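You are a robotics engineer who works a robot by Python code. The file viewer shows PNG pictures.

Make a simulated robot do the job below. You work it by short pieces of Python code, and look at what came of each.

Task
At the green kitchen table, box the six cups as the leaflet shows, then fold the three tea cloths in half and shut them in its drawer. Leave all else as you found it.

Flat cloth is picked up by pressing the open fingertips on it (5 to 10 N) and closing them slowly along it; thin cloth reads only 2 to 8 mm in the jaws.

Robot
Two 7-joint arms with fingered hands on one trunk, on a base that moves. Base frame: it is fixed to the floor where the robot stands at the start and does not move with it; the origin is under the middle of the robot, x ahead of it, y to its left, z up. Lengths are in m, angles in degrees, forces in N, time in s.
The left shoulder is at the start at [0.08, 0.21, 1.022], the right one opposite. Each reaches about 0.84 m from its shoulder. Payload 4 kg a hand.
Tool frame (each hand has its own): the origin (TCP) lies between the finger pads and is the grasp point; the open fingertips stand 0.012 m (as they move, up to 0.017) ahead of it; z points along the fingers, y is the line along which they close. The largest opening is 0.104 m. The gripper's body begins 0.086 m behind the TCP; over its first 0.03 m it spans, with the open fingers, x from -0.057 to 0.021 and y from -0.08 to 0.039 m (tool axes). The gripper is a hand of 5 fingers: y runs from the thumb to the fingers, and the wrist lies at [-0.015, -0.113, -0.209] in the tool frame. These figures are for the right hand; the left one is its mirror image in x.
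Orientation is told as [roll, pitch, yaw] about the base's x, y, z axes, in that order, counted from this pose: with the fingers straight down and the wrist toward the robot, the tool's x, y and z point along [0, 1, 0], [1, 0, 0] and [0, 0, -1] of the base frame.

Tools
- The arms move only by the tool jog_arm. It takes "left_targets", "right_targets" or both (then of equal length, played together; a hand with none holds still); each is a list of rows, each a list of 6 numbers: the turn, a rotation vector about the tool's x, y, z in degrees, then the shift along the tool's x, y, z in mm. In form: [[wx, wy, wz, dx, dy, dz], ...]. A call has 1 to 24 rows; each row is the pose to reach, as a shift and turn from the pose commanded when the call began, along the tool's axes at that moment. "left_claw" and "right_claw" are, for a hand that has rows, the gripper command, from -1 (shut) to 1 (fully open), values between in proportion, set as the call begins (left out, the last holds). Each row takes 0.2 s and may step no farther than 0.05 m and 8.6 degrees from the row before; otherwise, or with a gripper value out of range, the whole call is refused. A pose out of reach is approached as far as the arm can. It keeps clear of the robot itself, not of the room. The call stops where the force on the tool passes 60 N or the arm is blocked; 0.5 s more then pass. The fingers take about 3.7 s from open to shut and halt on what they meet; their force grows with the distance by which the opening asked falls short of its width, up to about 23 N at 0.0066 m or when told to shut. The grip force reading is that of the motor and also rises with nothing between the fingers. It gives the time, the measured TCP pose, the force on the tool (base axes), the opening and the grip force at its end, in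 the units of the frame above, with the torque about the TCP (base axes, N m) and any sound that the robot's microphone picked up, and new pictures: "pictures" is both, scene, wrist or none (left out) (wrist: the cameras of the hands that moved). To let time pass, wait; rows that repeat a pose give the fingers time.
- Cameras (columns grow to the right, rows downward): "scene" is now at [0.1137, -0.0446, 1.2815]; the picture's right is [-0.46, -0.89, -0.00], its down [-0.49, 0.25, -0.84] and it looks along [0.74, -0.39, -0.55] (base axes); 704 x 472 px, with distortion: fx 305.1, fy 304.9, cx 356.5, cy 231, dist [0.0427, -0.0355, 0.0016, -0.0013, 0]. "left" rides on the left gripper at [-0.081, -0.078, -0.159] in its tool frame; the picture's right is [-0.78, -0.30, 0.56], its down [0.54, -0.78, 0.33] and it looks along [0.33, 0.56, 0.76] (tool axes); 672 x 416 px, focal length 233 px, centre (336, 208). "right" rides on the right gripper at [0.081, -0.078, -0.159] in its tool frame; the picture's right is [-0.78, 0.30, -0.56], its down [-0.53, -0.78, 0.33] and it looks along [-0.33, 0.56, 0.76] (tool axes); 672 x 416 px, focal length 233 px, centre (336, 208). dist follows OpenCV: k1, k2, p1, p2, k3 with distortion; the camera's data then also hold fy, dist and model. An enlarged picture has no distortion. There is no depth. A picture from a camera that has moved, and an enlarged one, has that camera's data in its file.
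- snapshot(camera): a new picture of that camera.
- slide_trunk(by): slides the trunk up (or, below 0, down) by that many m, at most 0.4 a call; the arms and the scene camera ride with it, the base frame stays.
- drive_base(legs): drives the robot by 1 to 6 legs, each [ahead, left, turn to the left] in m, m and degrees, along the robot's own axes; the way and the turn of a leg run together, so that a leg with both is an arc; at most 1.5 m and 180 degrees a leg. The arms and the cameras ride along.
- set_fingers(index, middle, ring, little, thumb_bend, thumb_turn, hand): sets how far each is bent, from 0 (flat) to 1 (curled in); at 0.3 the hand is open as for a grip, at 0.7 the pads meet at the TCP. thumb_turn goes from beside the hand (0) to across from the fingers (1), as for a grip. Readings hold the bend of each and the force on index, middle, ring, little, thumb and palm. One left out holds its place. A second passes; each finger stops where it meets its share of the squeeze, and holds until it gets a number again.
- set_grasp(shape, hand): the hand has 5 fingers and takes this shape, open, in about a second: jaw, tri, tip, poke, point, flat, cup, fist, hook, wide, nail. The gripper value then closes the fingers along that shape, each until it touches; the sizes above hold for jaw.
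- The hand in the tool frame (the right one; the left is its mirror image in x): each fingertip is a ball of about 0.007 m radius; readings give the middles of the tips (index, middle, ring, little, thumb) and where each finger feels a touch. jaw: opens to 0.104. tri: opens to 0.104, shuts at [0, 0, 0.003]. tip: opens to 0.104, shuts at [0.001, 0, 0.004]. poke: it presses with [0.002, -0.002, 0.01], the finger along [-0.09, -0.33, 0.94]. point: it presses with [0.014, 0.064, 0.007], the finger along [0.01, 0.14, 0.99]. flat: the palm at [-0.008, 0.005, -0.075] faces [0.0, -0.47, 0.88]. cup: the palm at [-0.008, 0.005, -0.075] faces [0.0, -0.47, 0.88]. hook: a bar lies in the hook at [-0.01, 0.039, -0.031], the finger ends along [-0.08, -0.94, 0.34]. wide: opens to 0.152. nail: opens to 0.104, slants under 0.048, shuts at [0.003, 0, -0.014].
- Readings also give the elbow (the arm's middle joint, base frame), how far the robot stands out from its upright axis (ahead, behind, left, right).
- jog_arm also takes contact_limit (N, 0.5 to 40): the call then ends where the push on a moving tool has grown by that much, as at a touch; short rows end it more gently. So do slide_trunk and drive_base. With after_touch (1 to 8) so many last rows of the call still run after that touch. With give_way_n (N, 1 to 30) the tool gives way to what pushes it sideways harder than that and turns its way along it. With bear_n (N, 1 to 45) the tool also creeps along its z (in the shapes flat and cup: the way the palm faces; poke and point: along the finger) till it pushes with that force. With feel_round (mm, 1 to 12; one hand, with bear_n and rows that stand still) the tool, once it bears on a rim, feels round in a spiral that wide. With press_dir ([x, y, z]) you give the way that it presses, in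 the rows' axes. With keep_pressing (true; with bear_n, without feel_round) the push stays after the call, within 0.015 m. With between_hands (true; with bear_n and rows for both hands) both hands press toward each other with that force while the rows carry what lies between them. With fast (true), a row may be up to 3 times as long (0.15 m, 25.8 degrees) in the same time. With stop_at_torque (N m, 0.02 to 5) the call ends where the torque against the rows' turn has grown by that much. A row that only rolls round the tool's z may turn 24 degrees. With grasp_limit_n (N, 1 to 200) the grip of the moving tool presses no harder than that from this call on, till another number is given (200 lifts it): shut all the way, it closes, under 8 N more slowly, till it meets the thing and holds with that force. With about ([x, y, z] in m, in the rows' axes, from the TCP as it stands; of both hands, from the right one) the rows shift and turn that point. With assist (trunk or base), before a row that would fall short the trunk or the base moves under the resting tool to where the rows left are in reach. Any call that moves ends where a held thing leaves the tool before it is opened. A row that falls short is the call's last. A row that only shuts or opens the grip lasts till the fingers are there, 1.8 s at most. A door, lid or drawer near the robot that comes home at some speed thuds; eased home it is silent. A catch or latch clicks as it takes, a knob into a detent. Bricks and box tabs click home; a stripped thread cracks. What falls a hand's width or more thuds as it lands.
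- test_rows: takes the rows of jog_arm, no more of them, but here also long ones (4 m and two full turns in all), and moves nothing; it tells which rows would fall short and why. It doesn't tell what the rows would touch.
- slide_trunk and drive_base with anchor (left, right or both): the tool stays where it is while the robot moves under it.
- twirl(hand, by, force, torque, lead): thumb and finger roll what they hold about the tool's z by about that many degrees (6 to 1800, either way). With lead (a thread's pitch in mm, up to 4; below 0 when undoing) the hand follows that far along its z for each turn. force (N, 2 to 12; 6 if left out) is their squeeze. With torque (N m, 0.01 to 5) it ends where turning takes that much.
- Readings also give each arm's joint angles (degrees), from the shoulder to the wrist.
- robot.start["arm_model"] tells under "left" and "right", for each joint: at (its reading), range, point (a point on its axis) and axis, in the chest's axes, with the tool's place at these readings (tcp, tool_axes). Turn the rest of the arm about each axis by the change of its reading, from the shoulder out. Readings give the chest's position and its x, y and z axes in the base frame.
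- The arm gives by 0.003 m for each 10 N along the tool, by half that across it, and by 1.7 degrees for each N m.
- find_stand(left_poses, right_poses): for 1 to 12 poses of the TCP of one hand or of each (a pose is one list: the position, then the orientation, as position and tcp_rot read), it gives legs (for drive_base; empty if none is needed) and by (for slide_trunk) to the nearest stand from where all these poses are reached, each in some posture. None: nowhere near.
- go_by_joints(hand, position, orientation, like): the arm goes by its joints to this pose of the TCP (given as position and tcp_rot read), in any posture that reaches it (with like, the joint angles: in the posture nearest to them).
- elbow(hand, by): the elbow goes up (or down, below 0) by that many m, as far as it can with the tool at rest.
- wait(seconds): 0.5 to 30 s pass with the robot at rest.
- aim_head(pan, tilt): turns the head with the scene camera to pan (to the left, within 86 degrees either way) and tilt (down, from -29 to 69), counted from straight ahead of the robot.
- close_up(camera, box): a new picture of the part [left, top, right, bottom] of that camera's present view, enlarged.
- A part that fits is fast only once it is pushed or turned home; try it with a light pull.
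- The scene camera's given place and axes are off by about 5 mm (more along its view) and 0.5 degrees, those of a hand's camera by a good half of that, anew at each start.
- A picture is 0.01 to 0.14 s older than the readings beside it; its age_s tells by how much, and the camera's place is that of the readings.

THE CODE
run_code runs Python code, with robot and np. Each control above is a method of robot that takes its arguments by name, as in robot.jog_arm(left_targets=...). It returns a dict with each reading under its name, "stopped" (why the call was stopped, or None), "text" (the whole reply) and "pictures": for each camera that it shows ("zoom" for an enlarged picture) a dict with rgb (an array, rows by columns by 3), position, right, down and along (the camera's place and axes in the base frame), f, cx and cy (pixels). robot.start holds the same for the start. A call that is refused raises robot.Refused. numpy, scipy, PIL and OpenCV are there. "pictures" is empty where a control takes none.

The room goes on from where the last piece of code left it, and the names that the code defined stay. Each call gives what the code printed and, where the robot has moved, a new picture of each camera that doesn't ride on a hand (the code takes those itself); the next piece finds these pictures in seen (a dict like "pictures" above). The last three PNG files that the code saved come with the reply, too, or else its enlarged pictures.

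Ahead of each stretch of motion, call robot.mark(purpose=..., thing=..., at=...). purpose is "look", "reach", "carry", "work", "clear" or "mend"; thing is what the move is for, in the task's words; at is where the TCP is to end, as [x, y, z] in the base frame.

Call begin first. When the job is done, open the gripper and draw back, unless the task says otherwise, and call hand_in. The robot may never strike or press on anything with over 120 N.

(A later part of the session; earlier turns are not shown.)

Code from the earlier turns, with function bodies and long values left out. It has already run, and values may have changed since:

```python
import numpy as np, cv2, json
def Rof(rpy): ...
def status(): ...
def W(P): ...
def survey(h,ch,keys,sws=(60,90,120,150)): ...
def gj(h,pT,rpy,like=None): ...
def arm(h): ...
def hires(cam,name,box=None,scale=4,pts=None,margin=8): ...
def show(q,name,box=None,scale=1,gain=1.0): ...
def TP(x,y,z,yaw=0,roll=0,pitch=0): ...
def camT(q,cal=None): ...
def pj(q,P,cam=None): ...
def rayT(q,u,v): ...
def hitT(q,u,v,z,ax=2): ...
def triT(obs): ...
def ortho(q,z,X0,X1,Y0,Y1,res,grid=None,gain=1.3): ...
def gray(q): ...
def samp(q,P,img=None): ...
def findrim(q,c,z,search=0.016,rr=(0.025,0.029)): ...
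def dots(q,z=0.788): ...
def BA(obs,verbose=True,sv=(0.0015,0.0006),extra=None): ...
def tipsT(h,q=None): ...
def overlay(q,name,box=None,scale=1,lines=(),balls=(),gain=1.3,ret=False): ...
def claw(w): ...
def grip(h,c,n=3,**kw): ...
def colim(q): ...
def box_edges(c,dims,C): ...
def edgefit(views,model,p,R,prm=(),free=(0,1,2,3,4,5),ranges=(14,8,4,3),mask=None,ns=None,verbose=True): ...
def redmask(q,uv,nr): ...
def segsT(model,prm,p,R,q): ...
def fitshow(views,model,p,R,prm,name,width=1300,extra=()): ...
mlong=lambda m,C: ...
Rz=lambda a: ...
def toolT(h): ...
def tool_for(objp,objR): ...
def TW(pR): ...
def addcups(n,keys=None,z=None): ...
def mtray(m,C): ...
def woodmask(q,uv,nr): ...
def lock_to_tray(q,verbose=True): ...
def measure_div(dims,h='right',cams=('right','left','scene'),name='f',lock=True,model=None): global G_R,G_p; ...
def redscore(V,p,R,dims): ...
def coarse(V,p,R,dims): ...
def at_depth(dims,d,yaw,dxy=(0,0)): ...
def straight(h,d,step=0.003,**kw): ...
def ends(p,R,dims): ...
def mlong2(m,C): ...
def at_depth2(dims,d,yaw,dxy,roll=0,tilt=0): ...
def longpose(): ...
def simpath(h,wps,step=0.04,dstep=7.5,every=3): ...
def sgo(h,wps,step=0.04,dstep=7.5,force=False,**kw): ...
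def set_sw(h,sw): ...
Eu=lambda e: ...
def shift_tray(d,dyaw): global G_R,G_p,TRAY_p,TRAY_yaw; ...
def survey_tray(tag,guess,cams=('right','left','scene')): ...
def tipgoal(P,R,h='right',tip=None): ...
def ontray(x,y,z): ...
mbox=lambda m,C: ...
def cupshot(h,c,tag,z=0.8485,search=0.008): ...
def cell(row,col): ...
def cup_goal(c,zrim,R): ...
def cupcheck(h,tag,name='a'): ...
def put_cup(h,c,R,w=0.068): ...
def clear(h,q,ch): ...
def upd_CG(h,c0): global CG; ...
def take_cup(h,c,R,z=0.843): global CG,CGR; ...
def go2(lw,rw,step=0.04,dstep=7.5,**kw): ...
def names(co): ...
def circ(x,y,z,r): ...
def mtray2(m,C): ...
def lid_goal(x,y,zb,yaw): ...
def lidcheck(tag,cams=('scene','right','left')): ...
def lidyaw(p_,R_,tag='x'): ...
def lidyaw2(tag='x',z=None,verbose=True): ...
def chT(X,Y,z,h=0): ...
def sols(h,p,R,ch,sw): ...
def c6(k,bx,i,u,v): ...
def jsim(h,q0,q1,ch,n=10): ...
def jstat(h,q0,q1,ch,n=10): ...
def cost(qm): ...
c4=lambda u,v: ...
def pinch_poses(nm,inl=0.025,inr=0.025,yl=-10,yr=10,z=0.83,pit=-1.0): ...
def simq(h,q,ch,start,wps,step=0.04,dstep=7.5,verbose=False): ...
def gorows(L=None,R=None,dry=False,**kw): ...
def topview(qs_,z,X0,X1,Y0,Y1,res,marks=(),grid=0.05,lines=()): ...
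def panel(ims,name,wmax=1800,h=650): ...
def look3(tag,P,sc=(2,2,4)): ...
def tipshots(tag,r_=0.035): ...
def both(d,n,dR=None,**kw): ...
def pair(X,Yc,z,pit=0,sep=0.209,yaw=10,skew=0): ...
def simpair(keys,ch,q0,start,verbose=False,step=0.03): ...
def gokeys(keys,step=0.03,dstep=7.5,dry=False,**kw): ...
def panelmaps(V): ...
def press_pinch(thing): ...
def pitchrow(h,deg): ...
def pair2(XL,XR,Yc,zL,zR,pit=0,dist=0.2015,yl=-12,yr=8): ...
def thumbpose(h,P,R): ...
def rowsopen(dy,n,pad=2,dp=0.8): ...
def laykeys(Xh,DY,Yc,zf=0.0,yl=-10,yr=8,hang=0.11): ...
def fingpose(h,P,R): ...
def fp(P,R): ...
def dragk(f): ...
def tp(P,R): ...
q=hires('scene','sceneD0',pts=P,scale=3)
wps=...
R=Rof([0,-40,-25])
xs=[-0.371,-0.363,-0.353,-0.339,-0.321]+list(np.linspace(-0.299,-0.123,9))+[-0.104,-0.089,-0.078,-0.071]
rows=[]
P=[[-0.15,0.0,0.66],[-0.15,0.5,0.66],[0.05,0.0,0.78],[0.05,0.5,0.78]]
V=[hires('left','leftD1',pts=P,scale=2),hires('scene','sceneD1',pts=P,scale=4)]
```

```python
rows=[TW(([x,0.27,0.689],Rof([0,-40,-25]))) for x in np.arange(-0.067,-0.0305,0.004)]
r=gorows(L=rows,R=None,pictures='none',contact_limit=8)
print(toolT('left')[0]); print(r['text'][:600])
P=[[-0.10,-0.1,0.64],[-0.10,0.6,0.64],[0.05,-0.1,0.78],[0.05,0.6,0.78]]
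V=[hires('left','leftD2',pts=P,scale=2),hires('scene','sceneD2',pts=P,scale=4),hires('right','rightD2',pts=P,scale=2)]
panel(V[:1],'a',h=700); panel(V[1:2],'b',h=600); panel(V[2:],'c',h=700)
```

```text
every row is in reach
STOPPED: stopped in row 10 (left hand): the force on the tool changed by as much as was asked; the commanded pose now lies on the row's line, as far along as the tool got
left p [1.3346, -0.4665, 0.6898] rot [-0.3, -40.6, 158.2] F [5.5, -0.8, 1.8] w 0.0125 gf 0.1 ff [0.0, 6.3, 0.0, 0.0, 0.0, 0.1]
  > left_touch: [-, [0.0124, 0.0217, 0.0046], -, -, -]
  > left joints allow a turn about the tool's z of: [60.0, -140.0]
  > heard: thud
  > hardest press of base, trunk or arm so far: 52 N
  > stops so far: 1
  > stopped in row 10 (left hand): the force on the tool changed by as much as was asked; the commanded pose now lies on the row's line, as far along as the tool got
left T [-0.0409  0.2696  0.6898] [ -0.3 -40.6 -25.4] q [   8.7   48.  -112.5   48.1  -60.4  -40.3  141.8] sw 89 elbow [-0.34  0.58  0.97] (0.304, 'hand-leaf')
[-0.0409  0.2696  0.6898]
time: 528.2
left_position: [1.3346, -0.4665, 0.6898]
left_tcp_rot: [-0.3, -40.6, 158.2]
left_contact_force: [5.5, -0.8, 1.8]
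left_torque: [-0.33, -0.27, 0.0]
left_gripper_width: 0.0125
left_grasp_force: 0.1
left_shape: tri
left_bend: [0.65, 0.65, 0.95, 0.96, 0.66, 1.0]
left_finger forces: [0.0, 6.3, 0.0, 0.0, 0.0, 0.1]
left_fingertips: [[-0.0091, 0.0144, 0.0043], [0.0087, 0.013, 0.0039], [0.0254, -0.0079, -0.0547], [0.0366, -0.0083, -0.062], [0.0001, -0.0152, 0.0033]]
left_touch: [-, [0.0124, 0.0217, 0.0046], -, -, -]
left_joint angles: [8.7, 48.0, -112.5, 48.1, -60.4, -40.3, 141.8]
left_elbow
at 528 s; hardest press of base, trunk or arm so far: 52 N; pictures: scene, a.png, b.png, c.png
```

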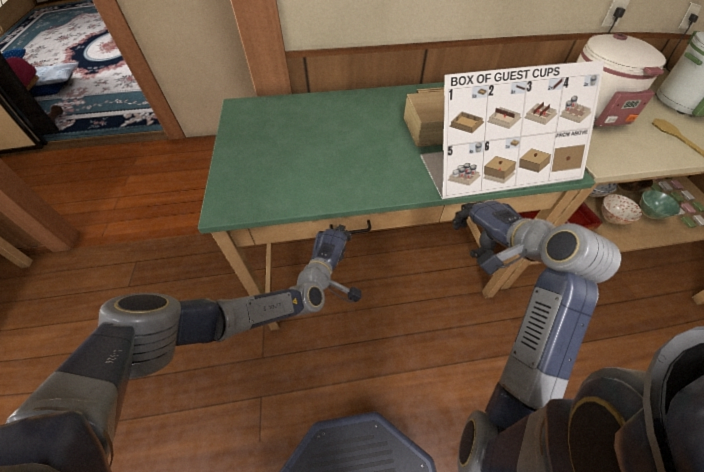

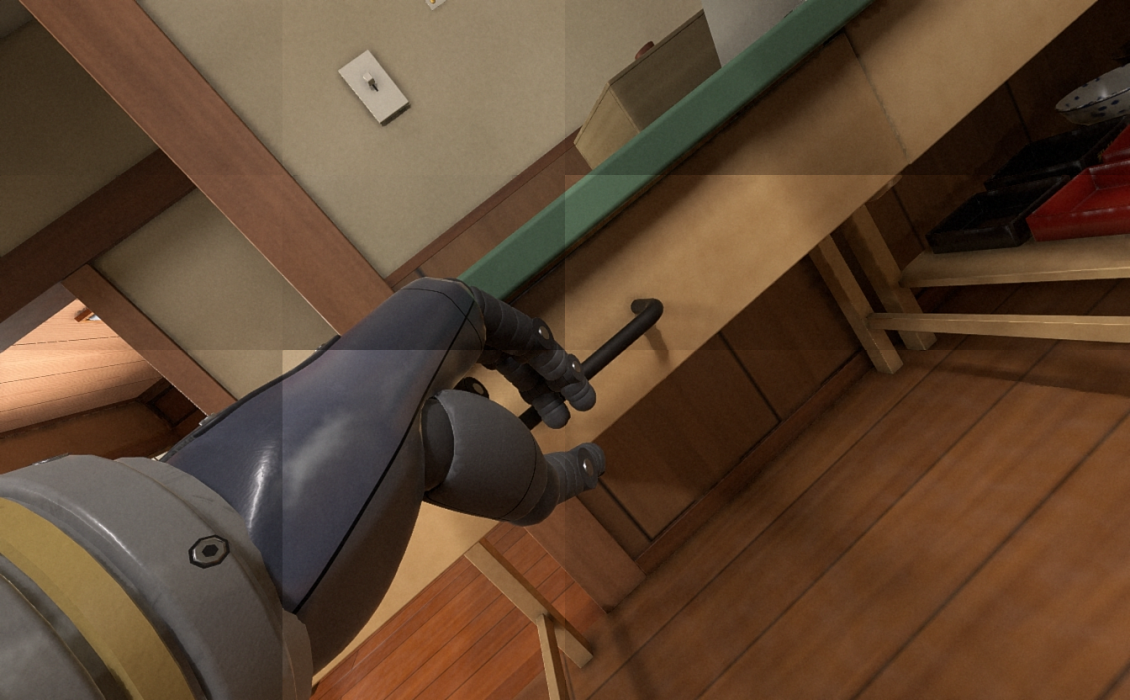

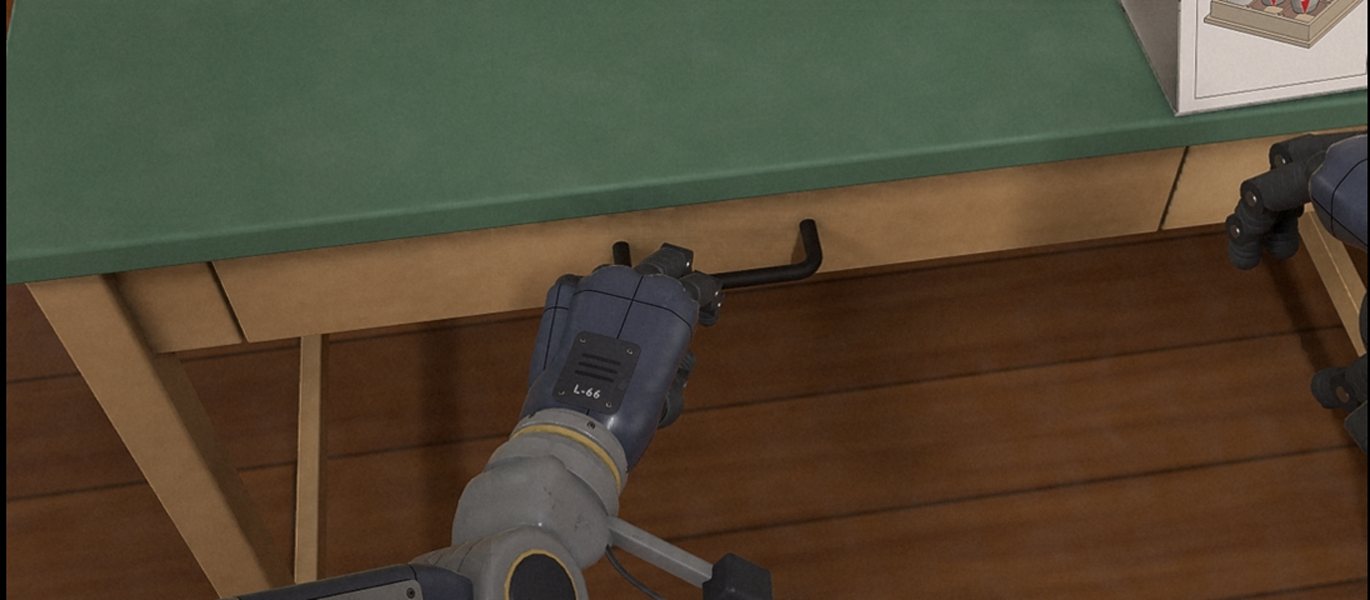

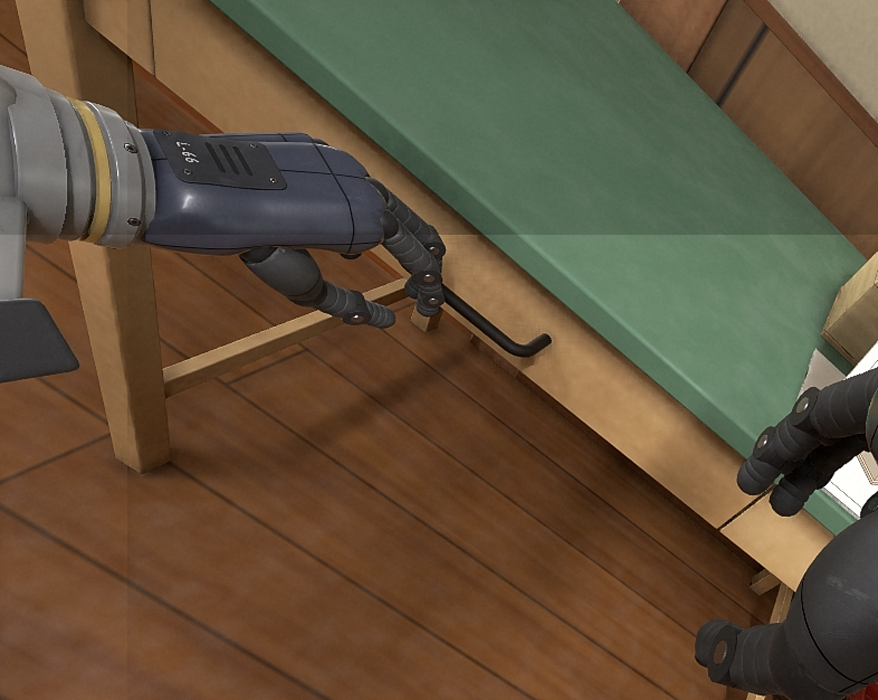

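```python
print(toolT('right')); 
pR,RR=toolT('right')
keys=[(([-0.10,0.27,0.695],Rof([0,-38,-25])),(pR+np.array([-0.015,-0.003,0.0]),RR)),
      (([-0.25,0.33,0.80],Rof([0,-25,-25])),(pR+np.array([-0.055,-0.01,0.0]),RR))]
gokeys(keys,0.022,7.5,dry=True)
```

```text
(array([-0.1996,  0.025 ,  0.8765]), array([[-0.1571,  0.9544,  0.2539],
       [ 0.9876,  0.1518,  0.0404],
       [-0.    ,  0.2571, -0.9664]]))
left {'clear': (0.309, 'hand-leaf'), 'err': 0.0, 'margin': 15, 'j6': 42, 'jump': 7, 'sw': 75, 'n': 12, 'ok': True}
right {'clear': (0.279, 'hand-leaf'), 'err': 0.0, 'margin': 22, 'j6': 84, 'jump': 3, 'sw': 0, 'n': 3, 'ok': True}
every row is in reach
at 528 s; hardest press of base, trunk or arm so far: 52 N; pictures: scene
```

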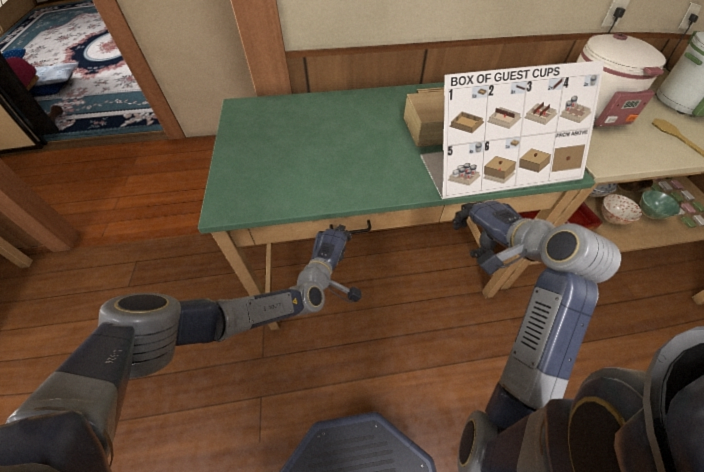

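```python
robot.mark(purpose="clear",thing="drawer",at=list(W([-0.25,0.33,0.80])))
r=gokeys(keys,0.022,7.5,left_claw=1,right_claw=1,pictures='none')
P=[[-0.10,-0.1,0.64],[-0.10,0.6,0.64],[0.05,-0.1,0.78],[0.05,0.6,0.78]]
B=[[-0.02,-0.45,0.78],[-0.02,0.05,0.78],[0.45,0.05,0.78],[0.45,-0.3,1.0],[0.0,-0.45,1.07],[0.3,0.05,0.95]]
V=[hires('scene','sceneE1',pts=P,scale=4),hires('scene','sceneE2',pts=B,scale=4),hires('left','leftE',scale=2)]
panel(V[:1],'a',h=600); panel(V[1:2],'b',h=800); panel(V[2:],'c',h=800)
```

```text
left {'clear': (0.309, 'hand-leaf'), 'err': 0.0, 'margin': 15, 'j6': 42, 'jump': 7, 'sw': 75, 'n': 12, 'ok': True}
right {'clear': (0.279, 'hand-leaf'), 'err': 0.0, 'margin': 22, 'j6': 84, 'jump': 3, 'sw': 0, 'n': 3, 'ok': True}
every row is in reach
left p [1.5441, -0.5134, 0.8009] rot [0.1, -24.6, 159.0] F [-0.1, 0.3, 1.1] w 0.0979 gf 0.0 ff [0.1, 0.1, 0.1, 0.0, 0.0, 0.0]
right p [1.5317, -0.1995, 0.8767] rot [0.0, -14.8, -167.4] F [-0.4, -0.7, -0.1] w 0.0958 gf 0.0 ff [0.0, 0.2, 0.0, 0.0, 0.0, 0.1]
  > left joints allow a turn about the tool's z of: [330.0, -90.0]
  > right joints allow a turn about the tool's z of: [100.0, -220.0]
  > hardest press of base, trunk or arm so far: 52 N
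  > stops so far: 1
left T [-0.2471  0.3294  0.8009] [  0.1 -24.6 -24.6] q [  40.9   56.9 -131.   115.2  -24.5  -65.5   94.7] sw 75 elbow [-0.38  0.71  1.01] (0.45, 'hand-leaf')
right T [-0.2542  0.0153  0.8767] [  0.  -14.8   9. ] q [ 21.9  -1.2  19.1 126.   37.8 -86.5 -39.3] sw 1 elbow [-0.59  0.13  0.86] (0.312, 'hand-leaf')
at 534 s; hardest press of base, trunk or arm so far: 52 N; pictures: scene, a.png, b.png, c.png
```

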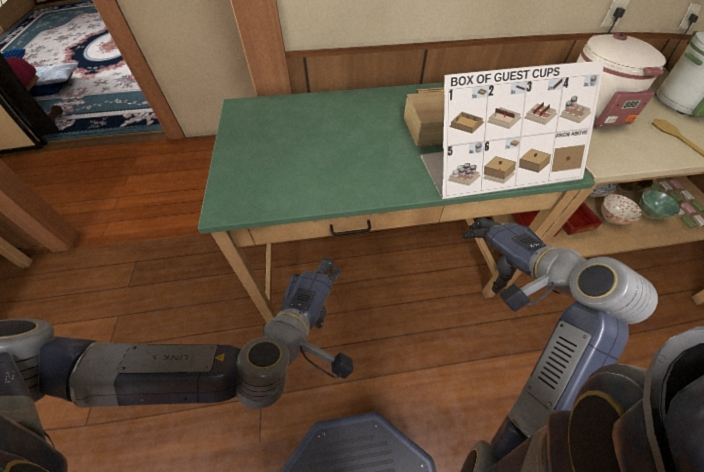

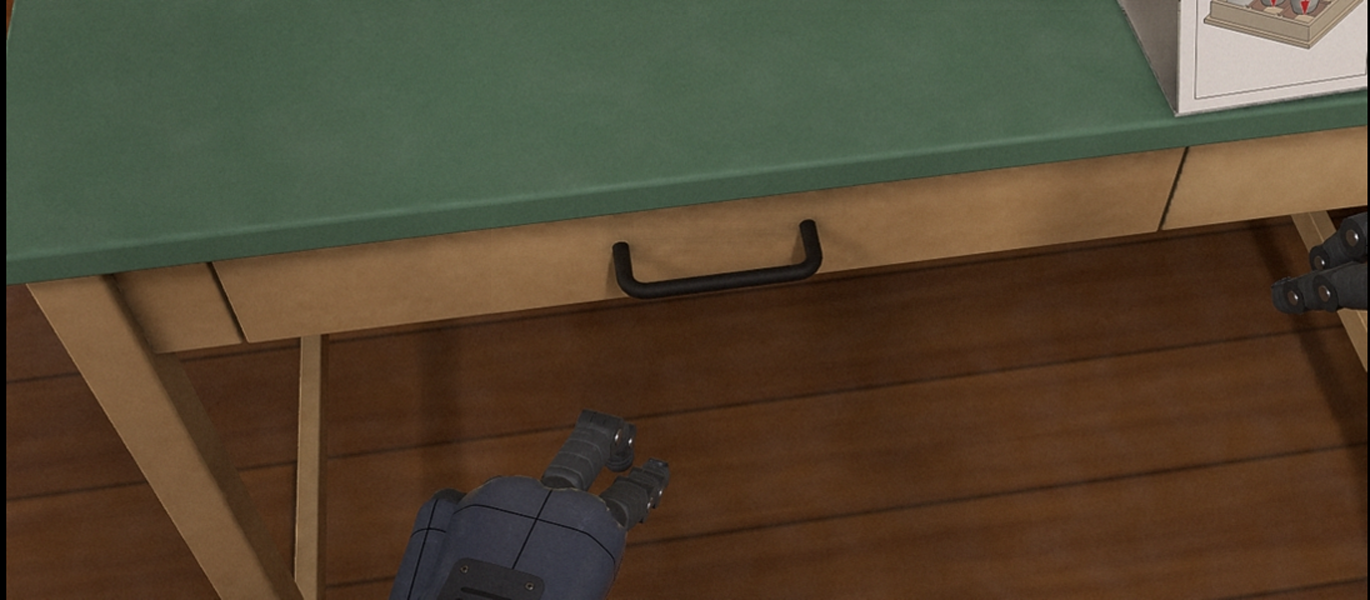

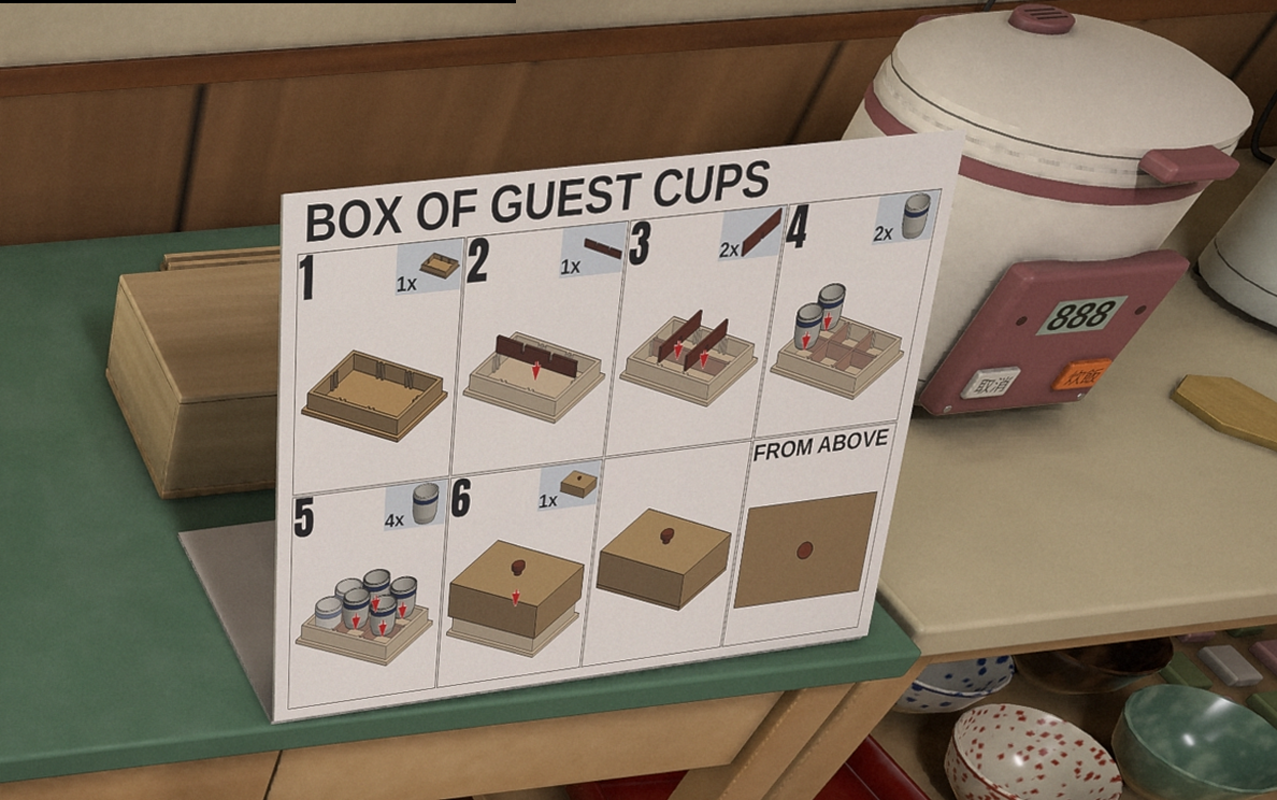

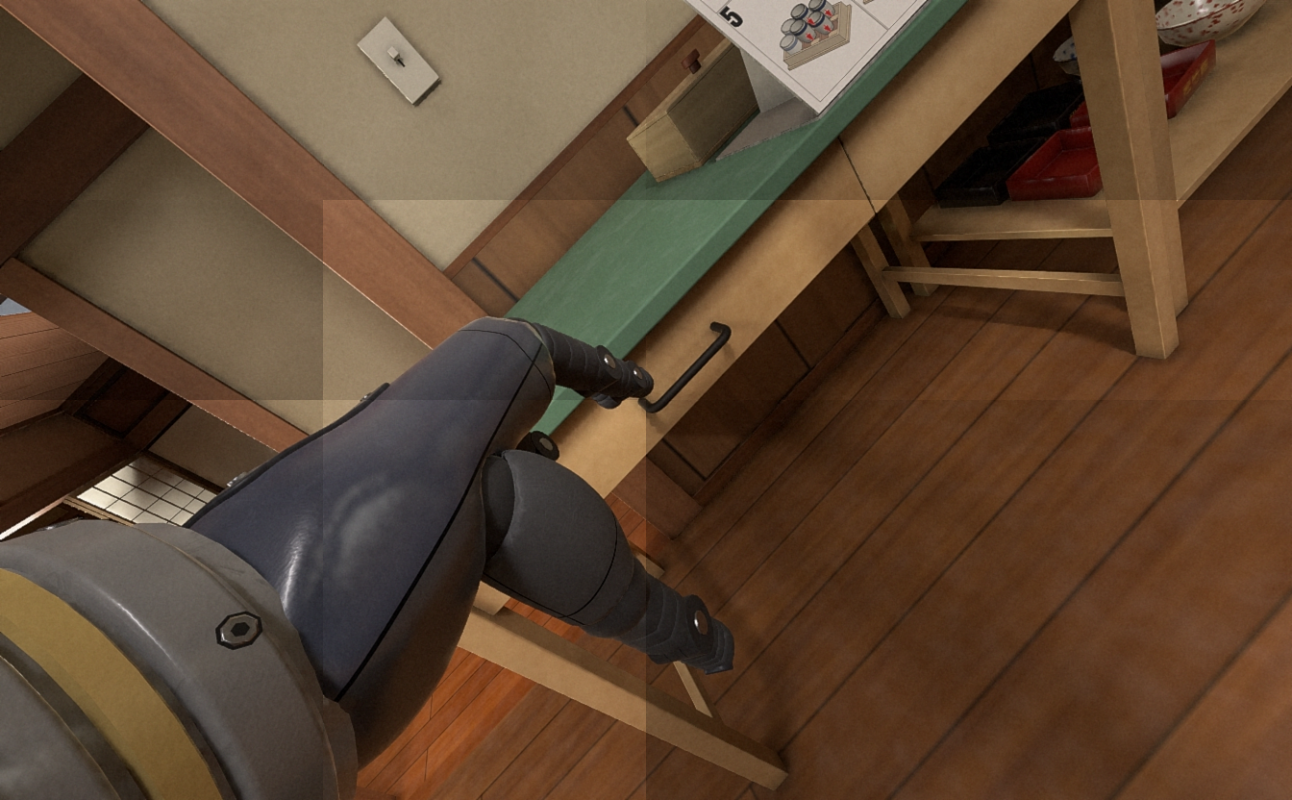

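Request:
hand_in()

```text
Handed in.
```

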